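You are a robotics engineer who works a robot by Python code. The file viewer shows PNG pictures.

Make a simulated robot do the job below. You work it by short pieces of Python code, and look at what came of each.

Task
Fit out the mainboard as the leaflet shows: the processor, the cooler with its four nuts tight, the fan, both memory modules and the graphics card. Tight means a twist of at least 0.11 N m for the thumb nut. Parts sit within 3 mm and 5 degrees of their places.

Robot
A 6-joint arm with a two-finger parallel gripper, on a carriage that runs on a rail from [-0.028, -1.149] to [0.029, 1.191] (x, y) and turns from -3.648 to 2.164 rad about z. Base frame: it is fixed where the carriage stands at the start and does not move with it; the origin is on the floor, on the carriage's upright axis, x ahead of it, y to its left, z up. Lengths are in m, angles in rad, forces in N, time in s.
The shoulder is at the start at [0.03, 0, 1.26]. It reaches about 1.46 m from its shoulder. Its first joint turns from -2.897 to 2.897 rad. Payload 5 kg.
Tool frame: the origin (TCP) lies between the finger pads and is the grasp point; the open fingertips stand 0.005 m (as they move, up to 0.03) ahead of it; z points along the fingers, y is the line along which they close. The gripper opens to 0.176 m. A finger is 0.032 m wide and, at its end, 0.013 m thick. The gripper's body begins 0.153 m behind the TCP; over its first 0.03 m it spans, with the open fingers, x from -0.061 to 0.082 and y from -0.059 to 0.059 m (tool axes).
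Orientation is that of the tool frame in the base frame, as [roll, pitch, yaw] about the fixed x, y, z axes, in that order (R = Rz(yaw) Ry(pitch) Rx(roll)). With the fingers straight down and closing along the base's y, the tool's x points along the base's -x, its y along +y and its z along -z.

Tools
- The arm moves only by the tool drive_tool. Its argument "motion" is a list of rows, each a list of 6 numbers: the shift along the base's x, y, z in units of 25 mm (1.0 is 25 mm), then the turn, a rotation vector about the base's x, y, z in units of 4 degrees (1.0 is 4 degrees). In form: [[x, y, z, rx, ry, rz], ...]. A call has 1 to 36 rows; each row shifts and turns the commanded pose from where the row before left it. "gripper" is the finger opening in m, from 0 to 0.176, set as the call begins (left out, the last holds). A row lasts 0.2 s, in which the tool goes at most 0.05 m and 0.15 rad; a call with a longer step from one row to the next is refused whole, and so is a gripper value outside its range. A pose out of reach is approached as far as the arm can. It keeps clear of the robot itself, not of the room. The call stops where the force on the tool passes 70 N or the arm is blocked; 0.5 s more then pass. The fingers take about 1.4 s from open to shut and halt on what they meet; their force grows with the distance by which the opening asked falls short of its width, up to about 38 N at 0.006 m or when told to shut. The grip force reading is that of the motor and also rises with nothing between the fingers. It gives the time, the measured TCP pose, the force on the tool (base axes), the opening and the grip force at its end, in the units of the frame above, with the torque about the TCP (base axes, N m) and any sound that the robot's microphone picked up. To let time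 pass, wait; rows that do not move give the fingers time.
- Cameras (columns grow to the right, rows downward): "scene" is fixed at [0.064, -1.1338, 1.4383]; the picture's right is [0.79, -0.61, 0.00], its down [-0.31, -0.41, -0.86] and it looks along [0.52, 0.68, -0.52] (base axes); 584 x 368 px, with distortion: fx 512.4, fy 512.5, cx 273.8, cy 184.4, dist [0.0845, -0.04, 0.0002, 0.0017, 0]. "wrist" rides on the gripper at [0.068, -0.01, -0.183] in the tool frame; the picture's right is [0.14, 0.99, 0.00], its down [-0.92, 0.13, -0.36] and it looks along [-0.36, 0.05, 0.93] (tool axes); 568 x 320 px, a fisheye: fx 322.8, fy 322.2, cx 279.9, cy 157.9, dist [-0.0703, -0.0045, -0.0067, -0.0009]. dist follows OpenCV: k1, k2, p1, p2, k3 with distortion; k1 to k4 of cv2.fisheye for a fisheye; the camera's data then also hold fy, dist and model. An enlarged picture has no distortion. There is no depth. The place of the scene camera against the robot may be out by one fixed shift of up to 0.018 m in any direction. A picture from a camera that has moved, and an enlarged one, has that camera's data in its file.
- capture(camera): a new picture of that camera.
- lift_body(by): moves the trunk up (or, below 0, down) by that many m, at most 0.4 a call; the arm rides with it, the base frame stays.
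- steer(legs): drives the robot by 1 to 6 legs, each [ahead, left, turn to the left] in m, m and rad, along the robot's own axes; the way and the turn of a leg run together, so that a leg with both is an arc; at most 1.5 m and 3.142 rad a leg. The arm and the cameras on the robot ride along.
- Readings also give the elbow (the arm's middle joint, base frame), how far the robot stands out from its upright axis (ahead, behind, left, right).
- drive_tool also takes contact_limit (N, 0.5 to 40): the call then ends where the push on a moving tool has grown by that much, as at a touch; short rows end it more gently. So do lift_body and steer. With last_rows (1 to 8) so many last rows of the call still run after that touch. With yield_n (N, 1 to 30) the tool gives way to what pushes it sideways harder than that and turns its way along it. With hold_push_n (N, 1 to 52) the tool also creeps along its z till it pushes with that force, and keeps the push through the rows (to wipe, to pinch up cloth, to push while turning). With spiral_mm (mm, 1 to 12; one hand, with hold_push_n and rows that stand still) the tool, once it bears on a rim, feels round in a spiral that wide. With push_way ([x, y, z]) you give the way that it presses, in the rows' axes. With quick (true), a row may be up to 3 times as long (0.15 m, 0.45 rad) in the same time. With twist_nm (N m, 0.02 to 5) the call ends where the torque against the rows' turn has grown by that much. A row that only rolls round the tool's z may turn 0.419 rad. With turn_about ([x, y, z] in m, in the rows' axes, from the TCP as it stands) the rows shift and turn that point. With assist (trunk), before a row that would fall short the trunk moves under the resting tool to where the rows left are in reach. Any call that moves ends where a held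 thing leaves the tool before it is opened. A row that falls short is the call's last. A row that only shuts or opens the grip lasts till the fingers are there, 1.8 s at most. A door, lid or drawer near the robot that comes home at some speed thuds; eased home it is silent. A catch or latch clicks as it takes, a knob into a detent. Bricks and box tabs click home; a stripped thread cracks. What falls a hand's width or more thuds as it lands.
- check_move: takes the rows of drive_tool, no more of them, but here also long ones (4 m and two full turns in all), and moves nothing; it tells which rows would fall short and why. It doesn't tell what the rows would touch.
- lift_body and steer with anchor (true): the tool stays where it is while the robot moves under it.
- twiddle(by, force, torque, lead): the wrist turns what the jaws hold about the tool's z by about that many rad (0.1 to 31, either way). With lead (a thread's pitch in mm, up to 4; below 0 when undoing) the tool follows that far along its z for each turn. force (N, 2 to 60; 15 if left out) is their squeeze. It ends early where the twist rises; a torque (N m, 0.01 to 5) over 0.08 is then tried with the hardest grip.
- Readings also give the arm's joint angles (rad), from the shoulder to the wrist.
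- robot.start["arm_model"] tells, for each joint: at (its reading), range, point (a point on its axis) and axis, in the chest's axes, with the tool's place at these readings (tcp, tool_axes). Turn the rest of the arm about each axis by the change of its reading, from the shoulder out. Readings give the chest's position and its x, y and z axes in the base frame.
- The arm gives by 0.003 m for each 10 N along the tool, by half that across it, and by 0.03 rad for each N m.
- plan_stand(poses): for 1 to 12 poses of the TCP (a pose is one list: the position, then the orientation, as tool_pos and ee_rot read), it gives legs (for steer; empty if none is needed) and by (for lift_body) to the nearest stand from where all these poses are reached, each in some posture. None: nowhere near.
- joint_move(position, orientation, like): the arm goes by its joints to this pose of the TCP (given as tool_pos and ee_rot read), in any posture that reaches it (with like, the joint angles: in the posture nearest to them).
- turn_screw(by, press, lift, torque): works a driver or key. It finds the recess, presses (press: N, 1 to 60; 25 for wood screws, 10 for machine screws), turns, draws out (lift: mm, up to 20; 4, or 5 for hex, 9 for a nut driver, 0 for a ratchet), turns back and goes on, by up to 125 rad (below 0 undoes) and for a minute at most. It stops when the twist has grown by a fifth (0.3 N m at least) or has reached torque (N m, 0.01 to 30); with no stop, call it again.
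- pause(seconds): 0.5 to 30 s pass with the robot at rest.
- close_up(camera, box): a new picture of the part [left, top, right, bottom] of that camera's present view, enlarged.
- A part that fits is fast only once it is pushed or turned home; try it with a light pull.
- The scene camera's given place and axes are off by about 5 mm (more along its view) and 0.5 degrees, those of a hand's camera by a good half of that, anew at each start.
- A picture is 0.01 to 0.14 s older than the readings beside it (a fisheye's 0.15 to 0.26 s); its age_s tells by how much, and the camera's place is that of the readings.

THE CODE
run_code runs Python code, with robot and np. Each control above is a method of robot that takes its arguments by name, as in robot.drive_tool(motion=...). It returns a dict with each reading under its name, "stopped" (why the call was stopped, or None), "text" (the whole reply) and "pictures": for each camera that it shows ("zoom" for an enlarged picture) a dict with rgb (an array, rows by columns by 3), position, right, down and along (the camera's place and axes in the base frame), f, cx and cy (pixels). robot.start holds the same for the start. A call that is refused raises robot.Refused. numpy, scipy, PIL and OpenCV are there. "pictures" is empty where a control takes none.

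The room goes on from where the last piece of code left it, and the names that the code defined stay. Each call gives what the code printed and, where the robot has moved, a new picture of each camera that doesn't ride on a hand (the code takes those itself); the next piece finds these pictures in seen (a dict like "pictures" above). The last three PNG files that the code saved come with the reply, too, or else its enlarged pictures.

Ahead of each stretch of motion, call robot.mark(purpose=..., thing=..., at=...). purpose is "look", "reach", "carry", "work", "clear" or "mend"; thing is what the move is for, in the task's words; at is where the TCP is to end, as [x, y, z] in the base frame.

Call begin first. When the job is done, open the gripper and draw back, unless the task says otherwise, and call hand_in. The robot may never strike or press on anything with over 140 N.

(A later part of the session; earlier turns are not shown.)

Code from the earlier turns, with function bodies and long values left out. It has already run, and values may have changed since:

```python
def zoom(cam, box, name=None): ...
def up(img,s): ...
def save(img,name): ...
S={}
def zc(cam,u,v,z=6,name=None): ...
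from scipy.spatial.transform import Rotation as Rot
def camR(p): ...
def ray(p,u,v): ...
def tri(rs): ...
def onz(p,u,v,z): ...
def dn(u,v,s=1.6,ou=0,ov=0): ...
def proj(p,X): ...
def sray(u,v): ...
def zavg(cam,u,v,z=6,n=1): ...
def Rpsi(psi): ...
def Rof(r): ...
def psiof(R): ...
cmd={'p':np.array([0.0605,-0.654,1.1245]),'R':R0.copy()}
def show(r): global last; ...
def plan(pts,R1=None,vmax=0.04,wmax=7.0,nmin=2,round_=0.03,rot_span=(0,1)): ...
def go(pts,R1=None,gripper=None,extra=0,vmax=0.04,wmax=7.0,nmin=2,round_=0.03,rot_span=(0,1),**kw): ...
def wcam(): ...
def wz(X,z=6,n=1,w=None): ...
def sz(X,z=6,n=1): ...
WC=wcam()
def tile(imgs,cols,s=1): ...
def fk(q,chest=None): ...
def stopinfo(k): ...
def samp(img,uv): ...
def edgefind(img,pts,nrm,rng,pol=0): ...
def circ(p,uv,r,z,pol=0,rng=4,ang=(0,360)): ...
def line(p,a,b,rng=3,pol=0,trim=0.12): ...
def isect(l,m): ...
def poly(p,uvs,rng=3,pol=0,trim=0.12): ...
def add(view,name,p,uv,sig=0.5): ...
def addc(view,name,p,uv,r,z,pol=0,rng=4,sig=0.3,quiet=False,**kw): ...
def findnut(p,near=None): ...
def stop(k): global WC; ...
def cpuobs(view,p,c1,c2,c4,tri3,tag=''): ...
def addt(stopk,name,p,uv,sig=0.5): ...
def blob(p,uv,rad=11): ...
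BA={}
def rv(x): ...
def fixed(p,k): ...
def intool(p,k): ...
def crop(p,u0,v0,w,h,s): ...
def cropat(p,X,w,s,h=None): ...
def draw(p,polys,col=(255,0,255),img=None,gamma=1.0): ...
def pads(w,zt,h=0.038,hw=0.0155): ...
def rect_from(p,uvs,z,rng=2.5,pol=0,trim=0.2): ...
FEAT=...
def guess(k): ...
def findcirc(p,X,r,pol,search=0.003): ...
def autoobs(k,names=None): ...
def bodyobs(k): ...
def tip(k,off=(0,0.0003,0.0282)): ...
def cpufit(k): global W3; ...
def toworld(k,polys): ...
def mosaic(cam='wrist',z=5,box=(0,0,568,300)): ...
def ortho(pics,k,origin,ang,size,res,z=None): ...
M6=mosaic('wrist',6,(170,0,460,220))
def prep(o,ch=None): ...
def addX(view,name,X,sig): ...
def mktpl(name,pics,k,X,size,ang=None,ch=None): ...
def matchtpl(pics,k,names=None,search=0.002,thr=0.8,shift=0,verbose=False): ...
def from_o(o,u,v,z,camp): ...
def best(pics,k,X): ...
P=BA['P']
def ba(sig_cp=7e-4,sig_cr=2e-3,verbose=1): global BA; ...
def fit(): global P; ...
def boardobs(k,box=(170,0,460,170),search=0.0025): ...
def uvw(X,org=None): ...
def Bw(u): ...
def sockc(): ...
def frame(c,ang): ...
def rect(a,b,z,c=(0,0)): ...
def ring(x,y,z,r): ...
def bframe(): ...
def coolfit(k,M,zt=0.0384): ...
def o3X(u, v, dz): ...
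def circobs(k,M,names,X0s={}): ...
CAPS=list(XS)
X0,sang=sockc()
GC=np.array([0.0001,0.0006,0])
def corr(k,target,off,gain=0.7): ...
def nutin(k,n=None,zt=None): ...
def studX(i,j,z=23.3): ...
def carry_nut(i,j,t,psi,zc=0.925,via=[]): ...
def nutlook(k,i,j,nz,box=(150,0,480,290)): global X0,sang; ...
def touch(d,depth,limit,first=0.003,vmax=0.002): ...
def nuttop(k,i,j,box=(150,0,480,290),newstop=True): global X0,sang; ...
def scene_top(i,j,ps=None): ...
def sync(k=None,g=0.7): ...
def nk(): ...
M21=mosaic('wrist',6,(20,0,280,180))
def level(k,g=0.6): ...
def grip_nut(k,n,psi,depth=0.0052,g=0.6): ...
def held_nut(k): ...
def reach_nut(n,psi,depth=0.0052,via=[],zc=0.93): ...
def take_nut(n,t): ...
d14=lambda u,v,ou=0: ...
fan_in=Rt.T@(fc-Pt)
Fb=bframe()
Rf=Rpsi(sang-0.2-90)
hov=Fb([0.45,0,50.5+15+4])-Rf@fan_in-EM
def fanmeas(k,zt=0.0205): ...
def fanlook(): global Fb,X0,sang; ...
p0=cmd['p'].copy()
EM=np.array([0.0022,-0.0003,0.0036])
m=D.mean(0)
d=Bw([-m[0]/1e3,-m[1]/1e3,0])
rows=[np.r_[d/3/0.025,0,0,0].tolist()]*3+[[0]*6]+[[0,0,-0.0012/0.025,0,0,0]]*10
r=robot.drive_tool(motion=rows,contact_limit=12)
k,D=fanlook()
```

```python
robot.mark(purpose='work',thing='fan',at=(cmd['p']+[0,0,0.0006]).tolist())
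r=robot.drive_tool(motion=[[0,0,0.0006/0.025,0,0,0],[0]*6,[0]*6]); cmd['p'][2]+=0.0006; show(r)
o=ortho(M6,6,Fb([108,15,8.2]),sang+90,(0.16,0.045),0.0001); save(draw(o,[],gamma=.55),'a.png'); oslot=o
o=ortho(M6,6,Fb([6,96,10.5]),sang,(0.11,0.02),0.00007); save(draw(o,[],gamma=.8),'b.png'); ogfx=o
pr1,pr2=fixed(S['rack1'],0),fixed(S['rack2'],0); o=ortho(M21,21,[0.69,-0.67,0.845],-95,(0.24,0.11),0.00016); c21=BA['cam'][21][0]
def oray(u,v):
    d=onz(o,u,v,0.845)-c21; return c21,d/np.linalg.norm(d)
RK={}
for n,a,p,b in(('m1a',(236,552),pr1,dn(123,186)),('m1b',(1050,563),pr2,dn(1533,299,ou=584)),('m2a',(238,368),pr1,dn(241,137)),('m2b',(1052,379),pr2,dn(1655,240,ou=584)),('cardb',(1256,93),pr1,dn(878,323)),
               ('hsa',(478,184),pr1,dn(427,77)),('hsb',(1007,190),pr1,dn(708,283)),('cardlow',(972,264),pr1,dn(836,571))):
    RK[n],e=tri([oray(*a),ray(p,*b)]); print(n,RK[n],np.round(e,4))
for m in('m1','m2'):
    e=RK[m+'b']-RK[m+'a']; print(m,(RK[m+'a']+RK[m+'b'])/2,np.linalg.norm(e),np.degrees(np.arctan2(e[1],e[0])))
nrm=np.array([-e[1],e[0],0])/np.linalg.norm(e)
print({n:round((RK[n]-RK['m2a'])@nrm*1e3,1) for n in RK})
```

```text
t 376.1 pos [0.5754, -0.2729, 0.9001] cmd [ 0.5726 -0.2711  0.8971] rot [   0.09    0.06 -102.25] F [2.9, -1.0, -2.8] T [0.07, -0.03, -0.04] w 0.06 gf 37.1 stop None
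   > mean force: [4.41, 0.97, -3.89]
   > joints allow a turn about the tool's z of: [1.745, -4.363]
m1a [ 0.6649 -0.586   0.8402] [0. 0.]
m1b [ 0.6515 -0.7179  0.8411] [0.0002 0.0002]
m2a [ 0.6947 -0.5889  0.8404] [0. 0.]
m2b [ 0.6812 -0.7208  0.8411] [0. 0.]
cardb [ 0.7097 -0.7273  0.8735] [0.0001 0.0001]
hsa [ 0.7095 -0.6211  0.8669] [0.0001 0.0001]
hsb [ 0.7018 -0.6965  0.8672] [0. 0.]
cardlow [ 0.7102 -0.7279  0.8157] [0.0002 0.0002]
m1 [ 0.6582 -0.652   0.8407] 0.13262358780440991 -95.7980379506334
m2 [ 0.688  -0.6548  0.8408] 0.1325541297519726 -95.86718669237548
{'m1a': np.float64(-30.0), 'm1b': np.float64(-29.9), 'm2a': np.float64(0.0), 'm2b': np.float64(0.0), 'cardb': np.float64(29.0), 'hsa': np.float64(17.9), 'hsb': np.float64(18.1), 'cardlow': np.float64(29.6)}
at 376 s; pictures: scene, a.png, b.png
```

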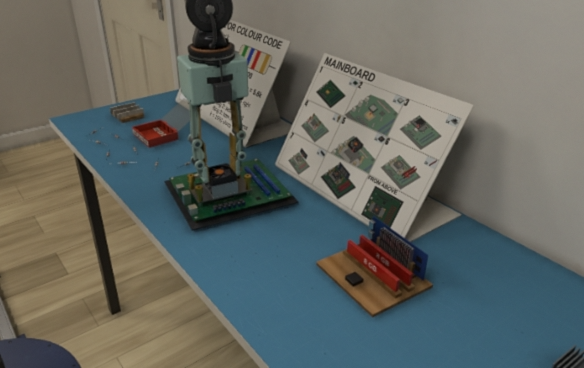

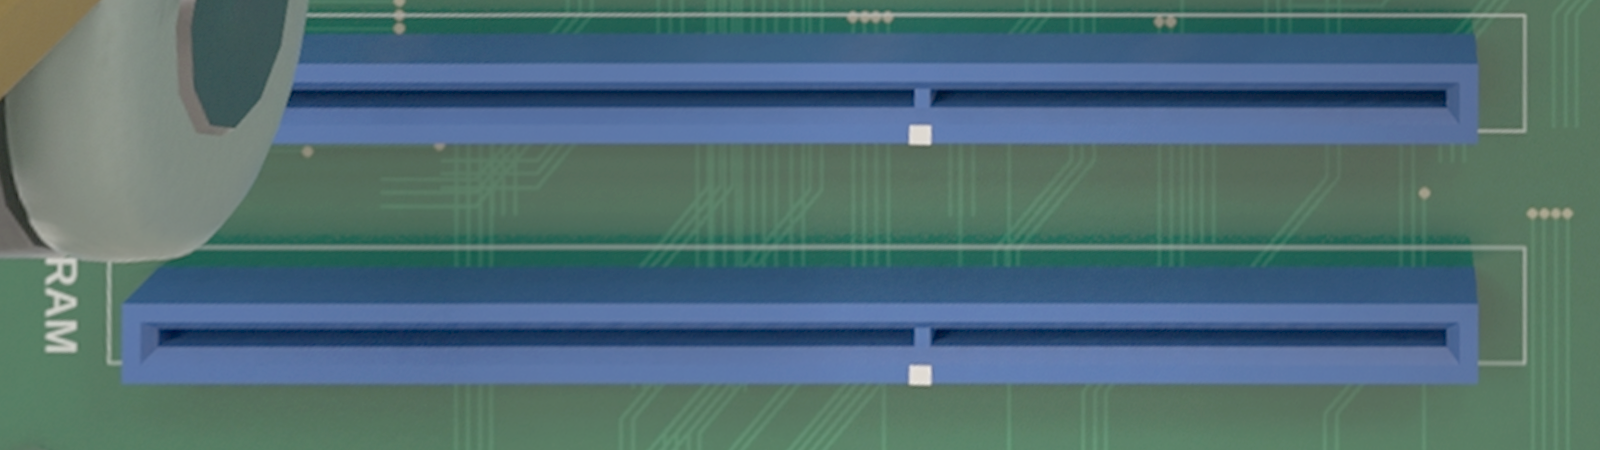

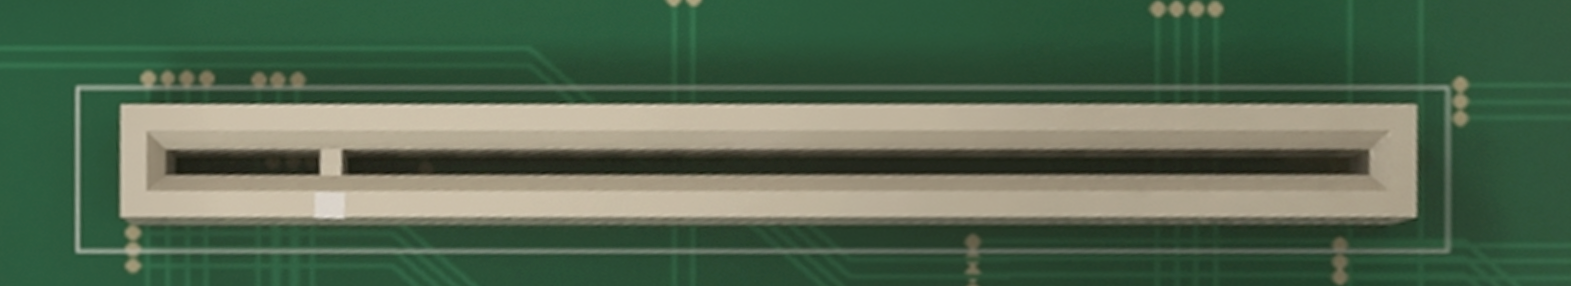

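```python
robot.mark(purpose='clear',thing='fan',at=(cmd['p']+[0,0,0.025]).tolist())
r=robot.drive_tool(motion=[[0]*6]+[[0,0,z/0.025,0,0,0] for z in(.004,.008,.008,.005)],gripper=0.070); cmd['p'][2]+=0.025; show(r)
m1=(RK['m1a']+RK['m1b'])/2; Rm=Rpsi(-95.83); tgt=m1-Rm@(GC+[0,0,0.0288-0.018])-EM
robot.mark(purpose='reach',thing='memory module',at=tgt.tolist())
r=go([np.r_[cmd['p'][:2]*0.85+tgt[:2]*0.15,0.94],np.r_[tgt[:2],0.93],tgt+[0,0,0.024]],Rm,gripper=0.018,vmax=0.035,round_=0.04,rot_span=(0,0.8))
k=nk(); stop(k); autoobs(k); fit()
Mr=mosaic('wrist',6,(230,0,440,260))
Pt,Rt=BA['tool'][k]; print('module in tool',Rt.T@(m1-Pt)-GC)
o=ortho(Mr,k,m1+[0.025,0,0],-95.83,(0.18,0.10),0.00013); Fm=frame(m1,-95.83)
save(draw(o,[Fm(rect(66.5,3.25,0)),Fm(rect(66.5,3.25,0,(0,30)))],gamma=.8),'b.png')
save(tile([WC['rgb'],sz(m1)['rgb']],2,1.2),'a.png')
```

```text
t 378.3 pos [0.5751, -0.2726, 0.9252] cmd [ 0.5726 -0.2711  0.9221] rot [   0.09    0.06 -102.36] F [0.0, 0.9, 0.1] T [0.0, 0.04, 0.01] w 0.0695 gf 0.2 stop None
   > joints allow a turn about the tool's z of: [1.745, -4.363]
t 381.6 pos [0.657, -0.6522, 0.8791] cmd [ 0.6553 -0.6517  0.8719] rot [ -0.09   0.   -95.66] F [0.0, -0.3, -0.9] T [0.03, 0.0, 0.02] w 0.0183 gf 0.0 stop None
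   > joints allow a turn about the tool's z of: [2.094, -3.84]
42 cam in tool [ 0.069 -0.008 -0.184] [-21.2633  -0.0644  82.0427] | fk [ 0.6579 -0.653   0.8791] [ -0.115    0.0052 -95.5284]
seen []
cost 355.0 n 1674 scene [10.6  9.5 -6.5  5.5 -1.9  1.2] mount [ 0.52 -0.35  0.18 -3.09  2.09 -2.53] outl []
   42 tool [ 0.6574 -0.6519  0.8794] [ -0.15  -0.02 -95.65] tool-read [ 0.4  0.3  0.3 -0.3  1.   0.2] tool-cmd [ 2.01 -0.19  7.59]
module in tool [-0.0001  0.0003  0.0388]
at 382 s; pictures: scene, b.png, a.png
```

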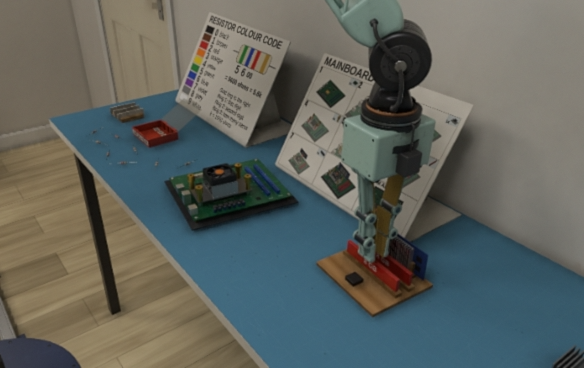

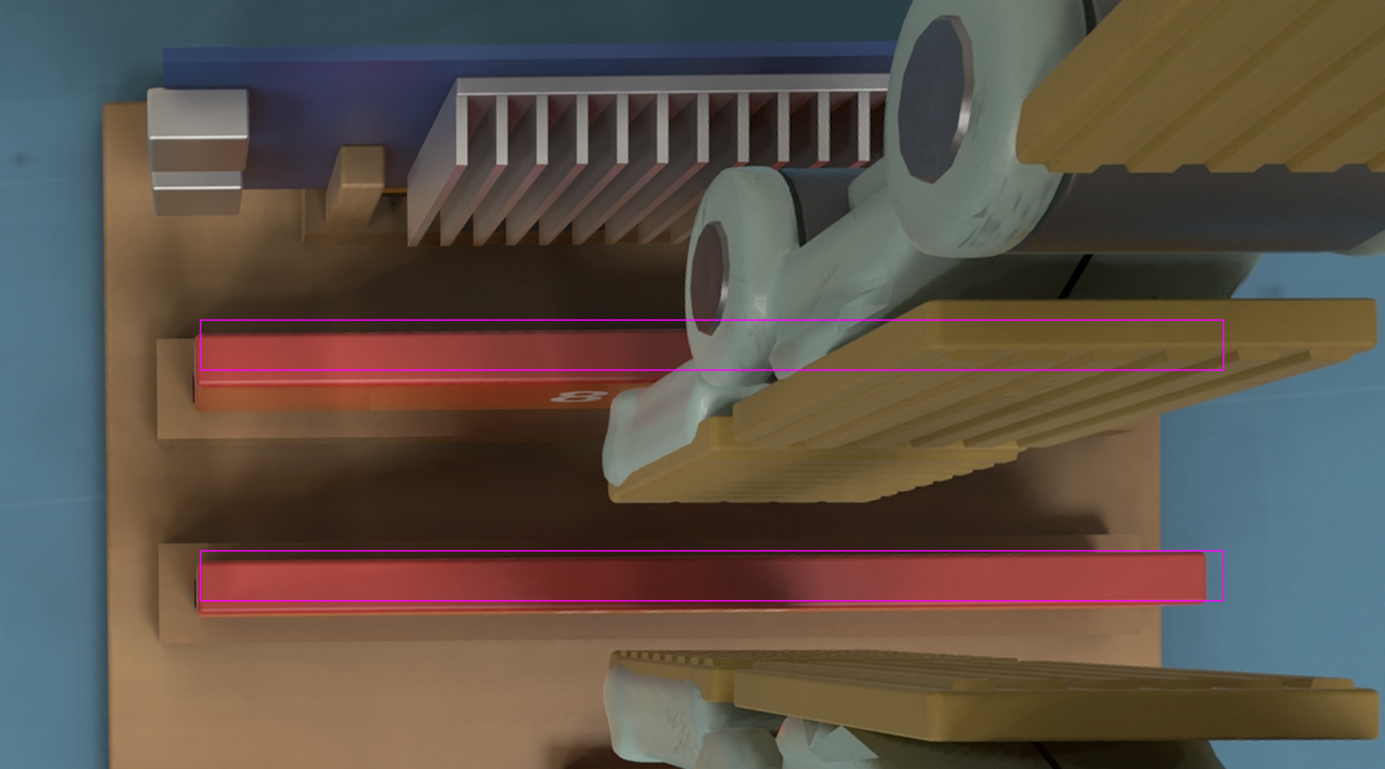

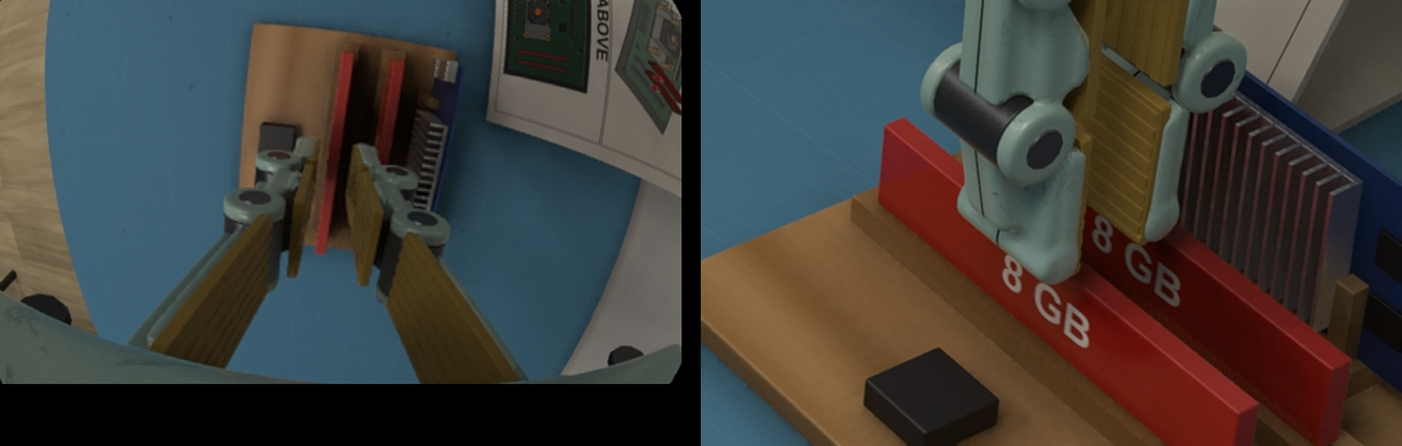

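```python
Rm=Rpsi(-95.5)
r=go(cmd['p']+[-0.0005,0.0005,-0.025],Rm,vmax=0.008,contact_limit=6)
assert r['stopped'] is None
r=robot.drive_tool(motion=[[0]*6],gripper=0.0); show(r); assert 0.003<r['width']<0.009
k=nk(); stop(k); fit(); Pt,Rt=BA['tool'][k]; m_in=Rt.T@(m1-Pt); print('module in tool',m_in-GC); kg=k
Fb=bframe()
robot.mark(purpose='carry',thing='memory module',at=(Fb([119.9,15.1,8.2+27+11])).tolist())
r=go(cmd['p']+[0,0,0.05],vmax=0.012)
k=nk(); stop(k); fit()
Sm=fixed(sz(tip(k,m_in+[0,0,.018]),5,3),k)
save(draw(crop(Sm,0,0,584,372,2.5),[],gamma=.7),'a.png')
```

```text
t 383.4 pos [0.6581, -0.6528, 0.8571] cmd [ 0.6548 -0.6512  0.8469] rot [  0.02  -0.06 -95.66] F [-0.8, -0.2, 0.2] T [0.0, -0.01, 0.01] w 0.0181 gf 0.1 stop stopped in row 5: the force on the tool changed by as much as was asked; the commanded pose now lies on the row's line, as far along as the tool got
   > joints allow a turn about the tool's z of: [2.094, -3.84]
   > stopped in row 5: the force on the tool changed by as much as was asked; the commanded pose now lies on the row's line, as far along as the tool got
Traceback (most recent call last):
  File "code62", line 4, in <module>
    assert r['stopped'] is None
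           ^^^^^^^^^^^^^^^^^^^^
AssertionError
at 383 s; pictures: scene
```

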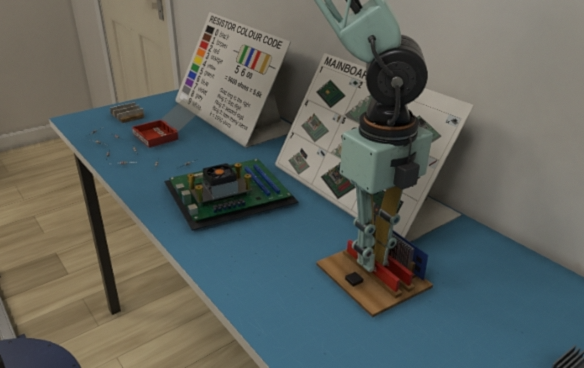

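```python
k=nk(); stop(k); fit(); Mr2=mosaic('wrist',6,(230,0,440,260))
Pt,Rt=BA['tool'][k]; print('module in tool',Rt.T@(m1-Pt)-GC)
o=ortho(Mr2,k,m1+[0.025,0,0],-95.83,(0.18,0.10),0.00015)
save(draw(o,[Fm(rect(66.5,3.25,0)),Fm(rect(66.5,3.25,0,(0,30)))],gamma=.8),'b.png')
a=zavg('scene',385,252,6,2); b=zavg('scene',385,280,6,2)
df=lambda p,q:np.clip(128+3*(p['rgb'].astype(int)-q['rgb'].astype(int)),0,255).astype(np.uint8)
save(tile([draw(fixed(a,k),[],gamma=.7),df(a,S['rack1']),draw(fixed(b,k),[],gamma=.7),df(b,S['rack2'])],2,1.4),'a.png')
```

```text
43 cam in tool [ 0.0698 -0.0079 -0.1838] [-21.2518   0.0611  81.9569] | fk [ 0.6599 -0.652   0.857 ] [  0.1488  -0.1271 -95.5041]
cost 357.1 n 1674 scene [10.6  9.5 -6.5  5.5 -1.9  1.2] mount [ 0.54 -0.34  0.17 -3.09  2.08 -2.55] outl []
   43 tool [ 0.6587 -0.6521  0.8573] [  0.02  -0.08 -95.61] tool-read [ 0.6  0.7  0.2 -0.5  0.1  0.8] tool-cmd [ 3.83 -0.93 10.48]
module in tool [ 0.     -0.0011  0.0167]
at 383 s; pictures: b.png, a.png
```

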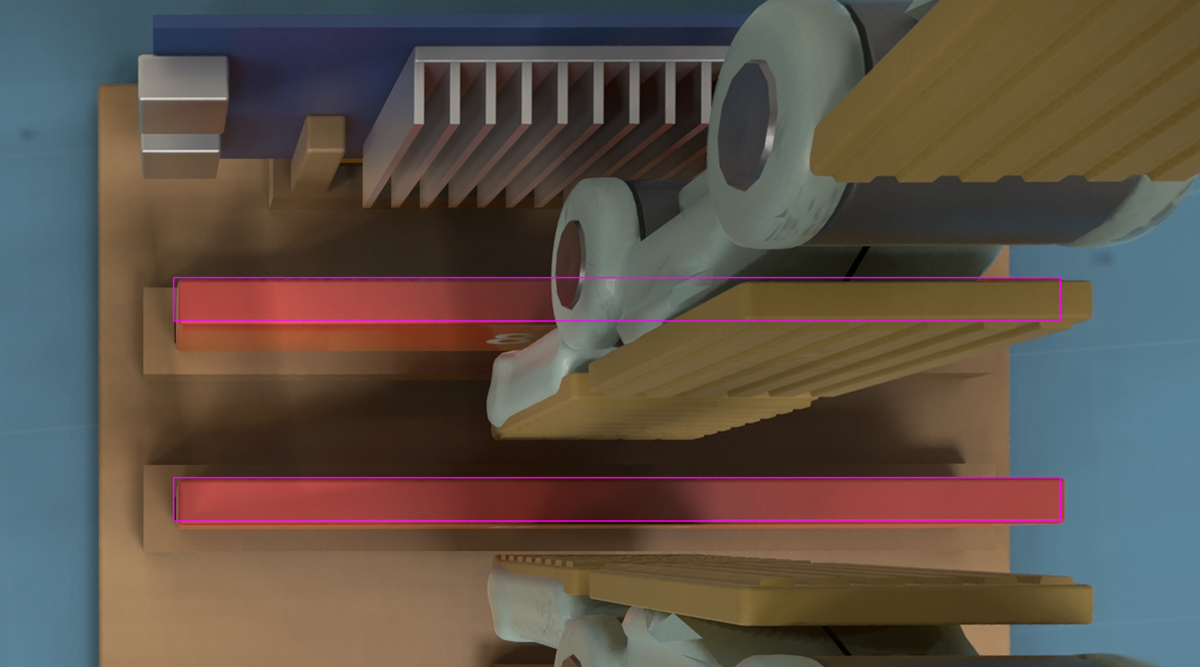

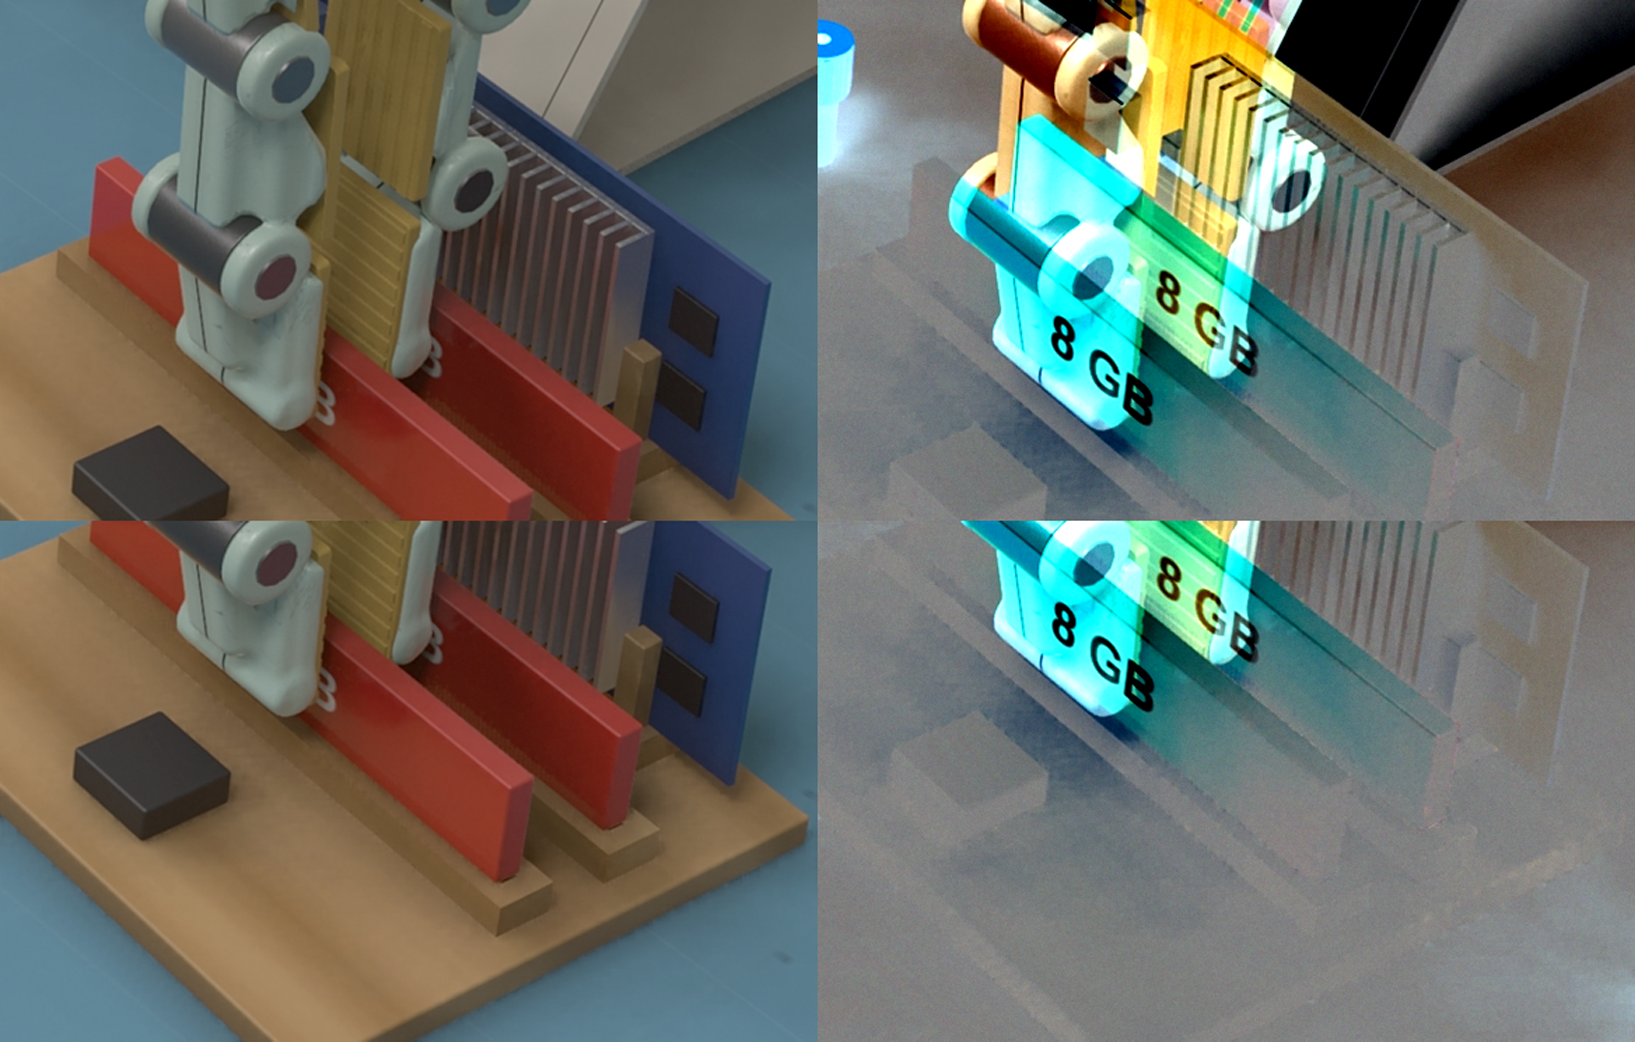

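```python
cmd['p'][2]=0.8573-EM[2]
r=robot.drive_tool(motion=[[0]*6],gripper=0.0); show(r); assert 0.003<r['width']<0.009
k=nk(); stop(k); fit(); Pt,Rt=BA['tool'][k]; m_in=Rt.T@(m1-Pt); print('module in tool',m_in-GC); kg=k
Fb=bframe()
robot.mark(purpose='carry',thing='memory module',at=(Fb([119.9,15.1,8.2+27+16.7])).tolist())
r=go(cmd['p']+[0,0,0.055],vmax=0.014)
k=nk(); stop(k); fit()
Sm=fixed(sz(tip(k,m_in+[0,0,.018]),5,3),k)
save(draw(crop(Sm,0,0,584,372,2.5),[],gamma=.7),'a.png')
```

```text
t 384.1 pos [0.6581, -0.6528, 0.857] cmd [ 0.6548 -0.6512  0.8537] rot [  0.02  -0.06 -95.66] F [-0.8, 0.1, 0.4] T [-0.01, -0.01, 0.02] w 0.0067 gf 36.8 stop None
   > mean force: [-0.23, 0.52, 0.33]
   > joints allow a turn about the tool's z of: [2.094, -3.84]
44 cam in tool [ 0.0699 -0.0079 -0.1838] [-21.2477   0.044   81.9751] | fk [ 0.66   -0.652   0.8571] [  0.1488  -0.1271 -95.5041]
cost 359.1 n 1674 scene [10.6  9.5 -6.5  5.5 -1.9  1.2] mount [ 0.55 -0.33  0.16 -3.08  2.07 -2.56] outl []
   44 tool [ 0.6586 -0.6521  0.8572] [  0.01  -0.08 -95.62] tool-read [ 0.5  0.7  0.2 -0.5  0.2  0.6] tool-cmd [ 3.8  -0.9   3.53]
module in tool [ 0.     -0.0011  0.0166]
t 385.6 pos [0.656, -0.6546, 0.913] cmd [ 0.6548 -0.6512  0.9087] rot [ -0.09   0.   -95.66] F [0.3, -0.3, -0.4] T [0.01, 0.02, 0.01] w 0.0067 gf 37.9 stop None
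   > joints allow a turn about the tool's z of: [2.094, -3.84]
45 cam in tool [ 0.0707 -0.0079 -0.1833] [-21.2028  -0.0571  81.9495] | fk [ 0.6568 -0.6533  0.9122] [ -0.1604   0.0405 -95.4737]
cost 362.6 n 1674 scene [10.6  9.5 -6.5  5.5 -1.9  1.2] mount [ 0.58 -0.32  0.16 -3.06  2.06 -2.58] outl []
   45 tool [ 0.6565 -0.6535  0.913 ] [ -0.15  -0.03 -95.61] tool-read [ 0.5  1.1 -0.  -0.5  1.   0.9] tool-cmd [ 1.64 -2.31  4.29]
at 386 s; pictures: scene, a.png
```

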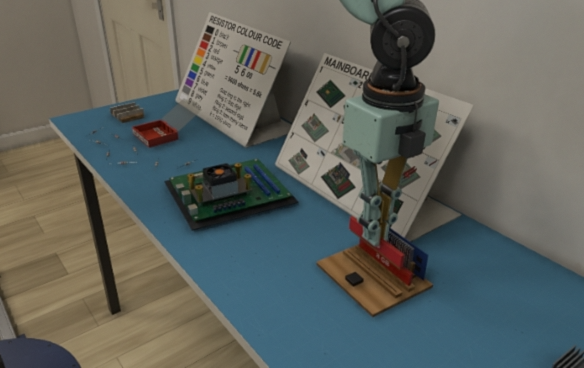

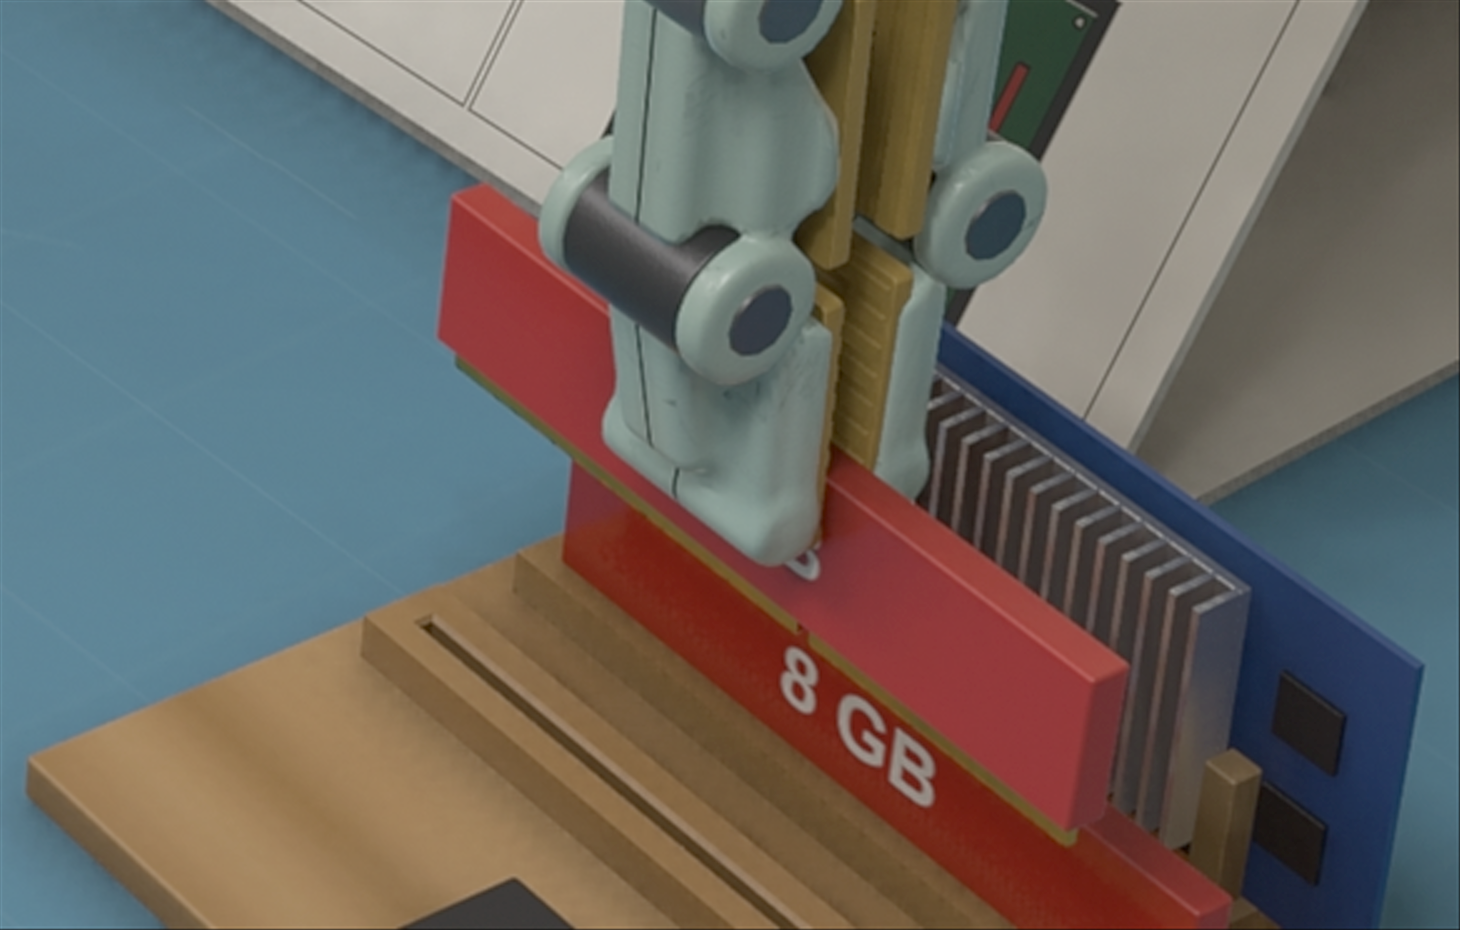

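```python
q=crop(intool(Sm,k),0,0,584,372,2.5)
def onplane(p,u,v,ax,val):
    o,d=ray(p,u,v); return o+d*(val-o[ax])/d[ax]
for n,uv,y in(('notchL',(797,633),-.0002),('notchR',(810,644),-.0002),('endA',(456,364),-.0002),('endB',(1074,847),-.0002),('redA top',(453,195),-.0029),('redA bot',(437,338),-.0029),('redB top',(1095,682),-.0029),('redB bot',(1069,832),-.0029)):
    print(n,onplane(q,*uv,1,y)*1e3)
print('key',uvw(P['key1'],Fb([0,0,0]))*1e3,uvw(P['key2'],Fb([0,0,0]))*1e3,uvw(P['gkey'],Fb([0,0,0]))*1e3)
```

```text
notchL [-10.9549  -0.2     46.7314]
notchR [-13.6656  -0.2     46.8601]
endA [64.1007 -0.2    46.4622]
endB [-65.7848  -0.2     46.2384]
redA top [65.1315 -2.9    15.8083]
redA bot [65.7664 -2.9    41.7342]
redB top [-67.2058  -2.9     16.2119]
redB bot [-66.8688  -2.9     41.7056]
key [99.1537 26.8494  8.0866] [123.2788  26.9842   8.0253] [-25.6507  93.3889   6.8288]
at 386 s; pictures: none, as the robot has not moved
```

```python
mb_in=np.array([-0.0004,0.0004,0.0466]); Rm=Rpsi(sang+90)
hov=Fb([119.9,15.0,8.1+9])-Rm@mb_in-EM
robot.mark(purpose='carry',thing='memory module',at=(hov-[0,0,0.0137]).tolist())
print(Rot.from_matrix(Rm@cmd['R'].T).as_rotvec(degrees=True))
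r=go([np.r_[cmd['p'][:2]+[-0.003,0.02],0.95],np.r_[hov[:2],0.95],hov],Rm,vmax=0.03,round_=0.04,rot_span=(0.08,0.8),wmax=8)
def blook(box=(100,0,500,290)):
    global X0,sang,Fb
    k=nk(); stop(k); M=boardobs(k,box); circobs(k,M,CAPS); fit(); X0,sang=sockc(); Fb=bframe(); return k,M
k,M=blook()
def modtop(k,M,c_in,axis=0,zt=None,show_=True,L=66.4,T=3.3):
    """fit the red top face; returns its centre and angle in the world"""
    C=tip(k,c_in); Rt=BA['tool'][k][1]; a=np.degrees(np.arctan2(Rt[1,axis],Rt[0,axis])); a=(a-sang)%180+sang
    o=ortho(M,k,C,a,(0.16,0.04),0.0001); F=frame(C,a); Q=poly(o,proj(o,F(rect(L,T,0))),12,[-1,0.5,0.5],0.15); Q=poly(o,Q,3,[-1,.5,.5],0.15)
    X=np.array([onz(o,*q,C[2]) for q in Q]); e=X[1]+X[2]-X[0]-X[3]; ang=np.degrees(np.arctan2(e[1],e[0]))
    print('len %.2f thick %.2f'%(np.linalg.norm(e)*500,np.linalg.norm(X[2]+X[3]-X[0]-X[1])*500),'in tool',(X.mean(0)-BA['tool'][k][0])@Rt,'ang-board %.2f ang-tool %.2f'%(ang-sang-90,ang-a))
    return X.mean(0),ang,draw(o,[X],gamma=.7)
C,ang,im=modtop(k,M,mb_in-[0,0,0.0303]); save(im,'b.png')
def slotview(k,u,ends):
    ps=fixed(sz(Fb([u,15,18]),6,3),k); q=cropat(ps,Fb([u,15,18]),330,3.2,300)
    return draw(q,[ends,Fb([(u,15-66,8.1),(u,15+66,8.1)])],gamma=.65)
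ends=np.array([tip(k,mb_in+[s*0.0644,0,0]) for s in(1,-1)]); print(uvw(ends,Fb([119.9,15,8.1]))*1e3)
save(slotview(k,119.9,ends),'a.png')
```

```text
[  0.       0.     173.3653]
t 392.5 pos [0.696, -0.2816, 0.8824] cmd [ 0.6939 -0.2801  0.8814] rot [-0.15 -0.29 77.5 ] F [-0.1, -0.1, -1.5] T [-0.02, -0.03, 0.03] w 0.0067 gf 37.4 stop None
   > joints allow a turn about the tool's z of: [4.712, -1.222]
46 cam in tool [ 0.0659 -0.0114 -0.1844] [-21.2787   0.0614  81.9129] | fk [ 0.6965 -0.2802  0.8819] [-0.0292 -0.3216 77.6988]
46 matched ['GRA', 'p1', 'p6', 'p9', 'p10', 'p12', 'p13', 'p14', 'p15', 'c1', 'RAM2', 'q1', 'q2', 'q4', 'q8', 'q9', 'gkey']
46 [('cap1', np.float64(2.63)), ('cap2', np.float64(2.63)), ('cap3', np.float64(2.66)), ('cap4', np.float64(2.65)), ('cap5', np.float64(2.63)), ('cap6', np.float64(2.62)), ('cap7', np.float64(2.62))]
cost 383.8 n 1722 scene [10.6  9.5 -6.5  5.4 -1.9  1.2] mount [ 0.57 -0.36  0.13 -3.1   1.98 -2.67] outl []
   46 tool [ 0.6974 -0.2805  0.8849] [-0.01 -0.37 77.67] tool-read [1.4 1.1 2.5 2.  2.  3. ] tool-cmd [ 3.52 -0.38  3.49]
len 133.40 thick 6.39 in tool [-0.0004  0.0007  0.0163] ang-board 0.16 ang-tool 0.36
[[  1.1128 -63.8896   8.5121]
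 [  1.5552  64.9069   9.3507]]
at 393 s; pictures: scene, b.png, a.png
```

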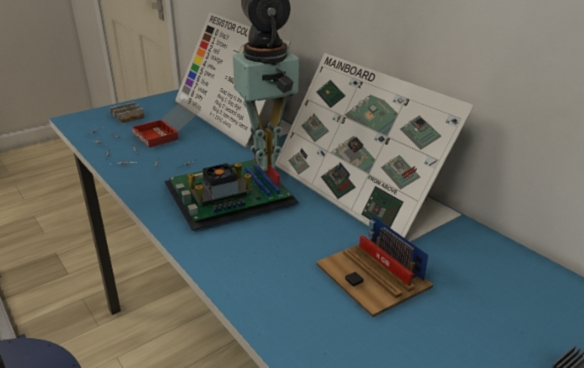

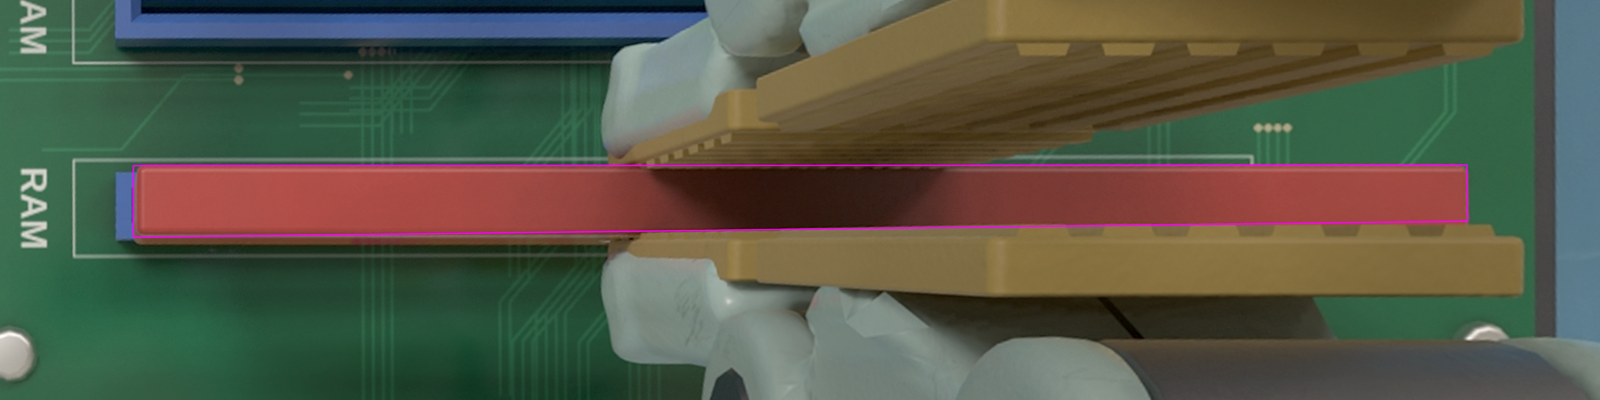

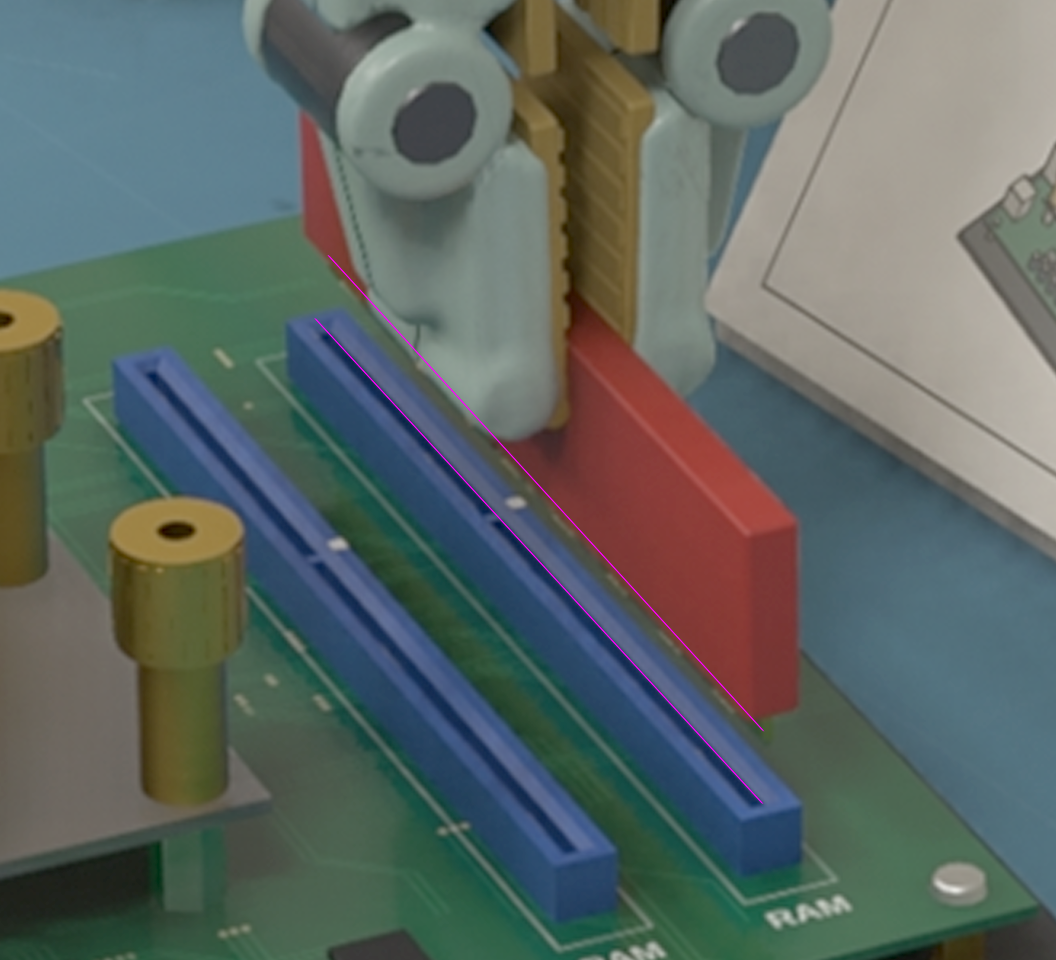

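```python
def blend(k,g=0.6):
    cmd['R']=rv(g*Rot.from_matrix(BA['tool'][k][1]@cmd['R'].T).as_rotvec())@cmd['R']
blend(k)
r=go(cmd['p']+Bw([-0.0009,-0.0003,-0.0055]),Rm,vmax=0.0016,contact_limit=5)
k,M=blook()
ends=np.array([tip(k,mb_in+[s*0.0644,0,0]) for s in(1,-1)]); print(uvw(ends,Fb([119.9,15,8.1]))*1e3)
C,ang,im=modtop(k,M,mb_in-[0,0,0.0303]); save(im,'b.png')
save(slotview(k,119.9,ends),'a.png')
```

```text
t 393.9 pos [0.6939, -0.2825, 0.879] cmd [ 0.693  -0.2802  0.8759] rot [ 0.15  0.11 78.13] F [0.1, -0.1, 0.3] T [0.0, 0.0, -0.01] w 0.0067 gf 37.3 stop None
   > joints allow a turn about the tool's z of: [4.712, -1.222]
47 cam in tool [ 0.0655 -0.0095 -0.1831] [-21.2146  -0.1461  82.0082] | fk [ 0.6947 -0.2815  0.8781] [ 0.1138  0.1118 78.0807]
47 matched ['GRA', 'p1', 'p6', 'p9', 'p10', 'p12', 'p13', 'p14', 'p15', 'c1', 'RAM2', 'q1', 'q2', 'q4', 'q8', 'q9', 'gkey']
47 [('cap1', np.float64(2.66)), ('cap2', np.float64(2.67)), ('cap3', np.float64(2.67)), ('cap4', np.float64(2.66)), ('cap5', np.float64(2.66)), ('cap6', np.float64(2.65)), ('cap7', np.float64(2.65))]
cost 397.0 n 1770 scene [10.6  9.5 -6.6  5.5 -1.9  1.2] mount [ 0.49 -0.4   0.13 -3.08  1.98 -2.7 ] outl []
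   47 tool [ 0.6953 -0.2802  0.8783] [ 0.07  0.13 78.17] tool-read [ 1.4  2.3 -0.7 -0.5 -1.4  0.7] tool-cmd [ 2.32 -0.05  2.44]
[[ -0.5429 -64.4713   2.4702]
 [ -1.2174  64.3266   2.1887]]
len 132.97 thick 6.38 in tool [-0.0003  0.0006  0.0163] ang-board 0.63 ang-tool 0.33
at 394 s; pictures: scene, b.png, a.png
```

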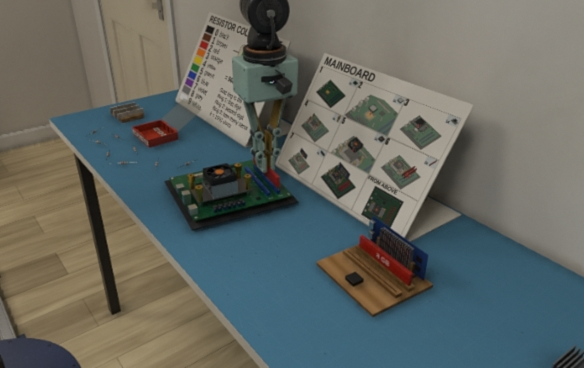

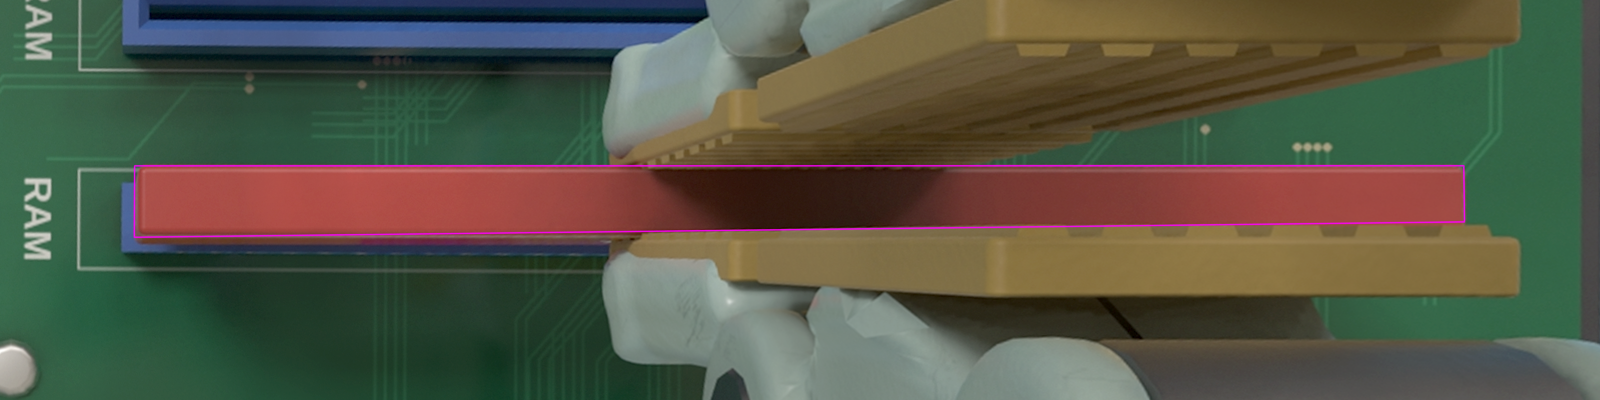

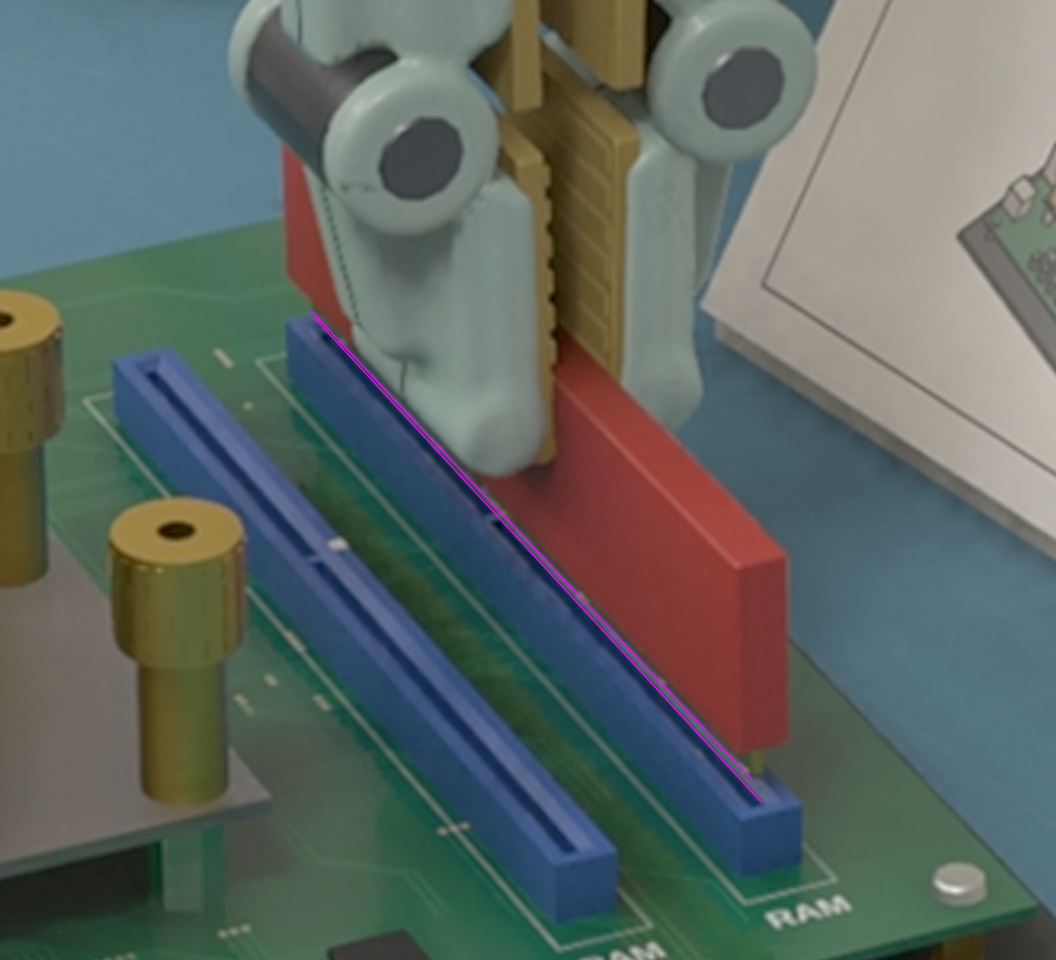

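```python
def press(d,dyaw,depth,limit,step=0.0012,tilt=(0,0)):
    p0=cmd['p'].copy(); n=int(round(depth/step)); w=np.array([tilt[0],tilt[1],dyaw])
    rows=[np.r_[(d/2+[0,0,-0.0004])/0.025,w/2/4].tolist()]*2+[[0,0,-step/0.025,0,0,0]]*n
    r=robot.drive_tool(motion=rows,contact_limit=limit); cmd['p']=p0+d+[0,0,-0.0008-n*step]; cmd['R']=rv(np.radians(w))@cmd['R']; show(r)
    if r['stopped']: cmd['p'][2]=r['tool_pos'][2]-0.003-0.0003*r['force'][2]
    return r
robot.mark(purpose='work',thing='memory module',at=(cmd['p']-[0,0,0.007]).tolist())
r=press(Bw([0.0006,0,0]),-0.22,0.016,25)
k,M=blook()
ends=np.array([tip(k,mb_in+[s*0.0644,0,0]) for s in(1,-1)]); print(uvw(ends,Fb([119.9,15,8.1]))*1e3)
C,ang,im=modtop(k,M,mb_in-[0,0,0.0303])
save(slotview(k,119.9,ends),'a.png')
```

```text
t 397.2 pos [0.6959, -0.2818, 0.8703] cmd [ 0.6935 -0.2803  0.8595] rot [ 0.15  0.11 78.13] F [-2.3, 0.6, 23.7] T [0.15, 0.08, -0.06] w 0.0067 gf 37.6 stop None
   > joints allow a turn about the tool's z of: [4.712, -1.222]
   > heard: snap
48 cam in tool [ 0.0668 -0.0083 -0.1838] [-21.2496  -0.0444  82.0673] | fk [ 0.6941 -0.2813  0.8704] [ 0.2258  0.0877 78.0817]
48 matched ['GRA', 'p1', 'p6', 'p9', 'p10', 'p12', 'p13', 'p14', 'p15', 'c1', 'RAM2', 'q1', 'q2', 'q8', 'gkey']
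48 [('cap1', np.float64(2.65)), ('cap2', np.float64(2.65)), ('cap3', np.float64(2.65)), ('cap4', np.float64(2.65)), ('cap5', np.float64(2.65)), ('cap6', np.float64(2.65)), ('cap7', np.float64(2.63))]
cost 402.1 n 1814 scene [10.7  9.6 -6.5  5.4 -1.9  1.2] mount [ 0.46 -0.38  0.12 -3.04  1.97 -2.68] outl []
   48 tool [ 0.6959 -0.2806  0.8711] [ 0.09  0.08 78.07] tool-read [ 0.   1.2  0.8  0.4 -1.2 -0.9] tool-cmd [ 2.37 -0.25 11.61]
[[  0.0182 -64.6004  -4.8079]
 [ -0.4428  64.1986  -4.9848]]
len 133.04 thick 6.28 in tool [-0.0005  0.0006  0.0163] ang-board 0.63 ang-tool 0.43
at 397 s; pictures: scene, a.png
```

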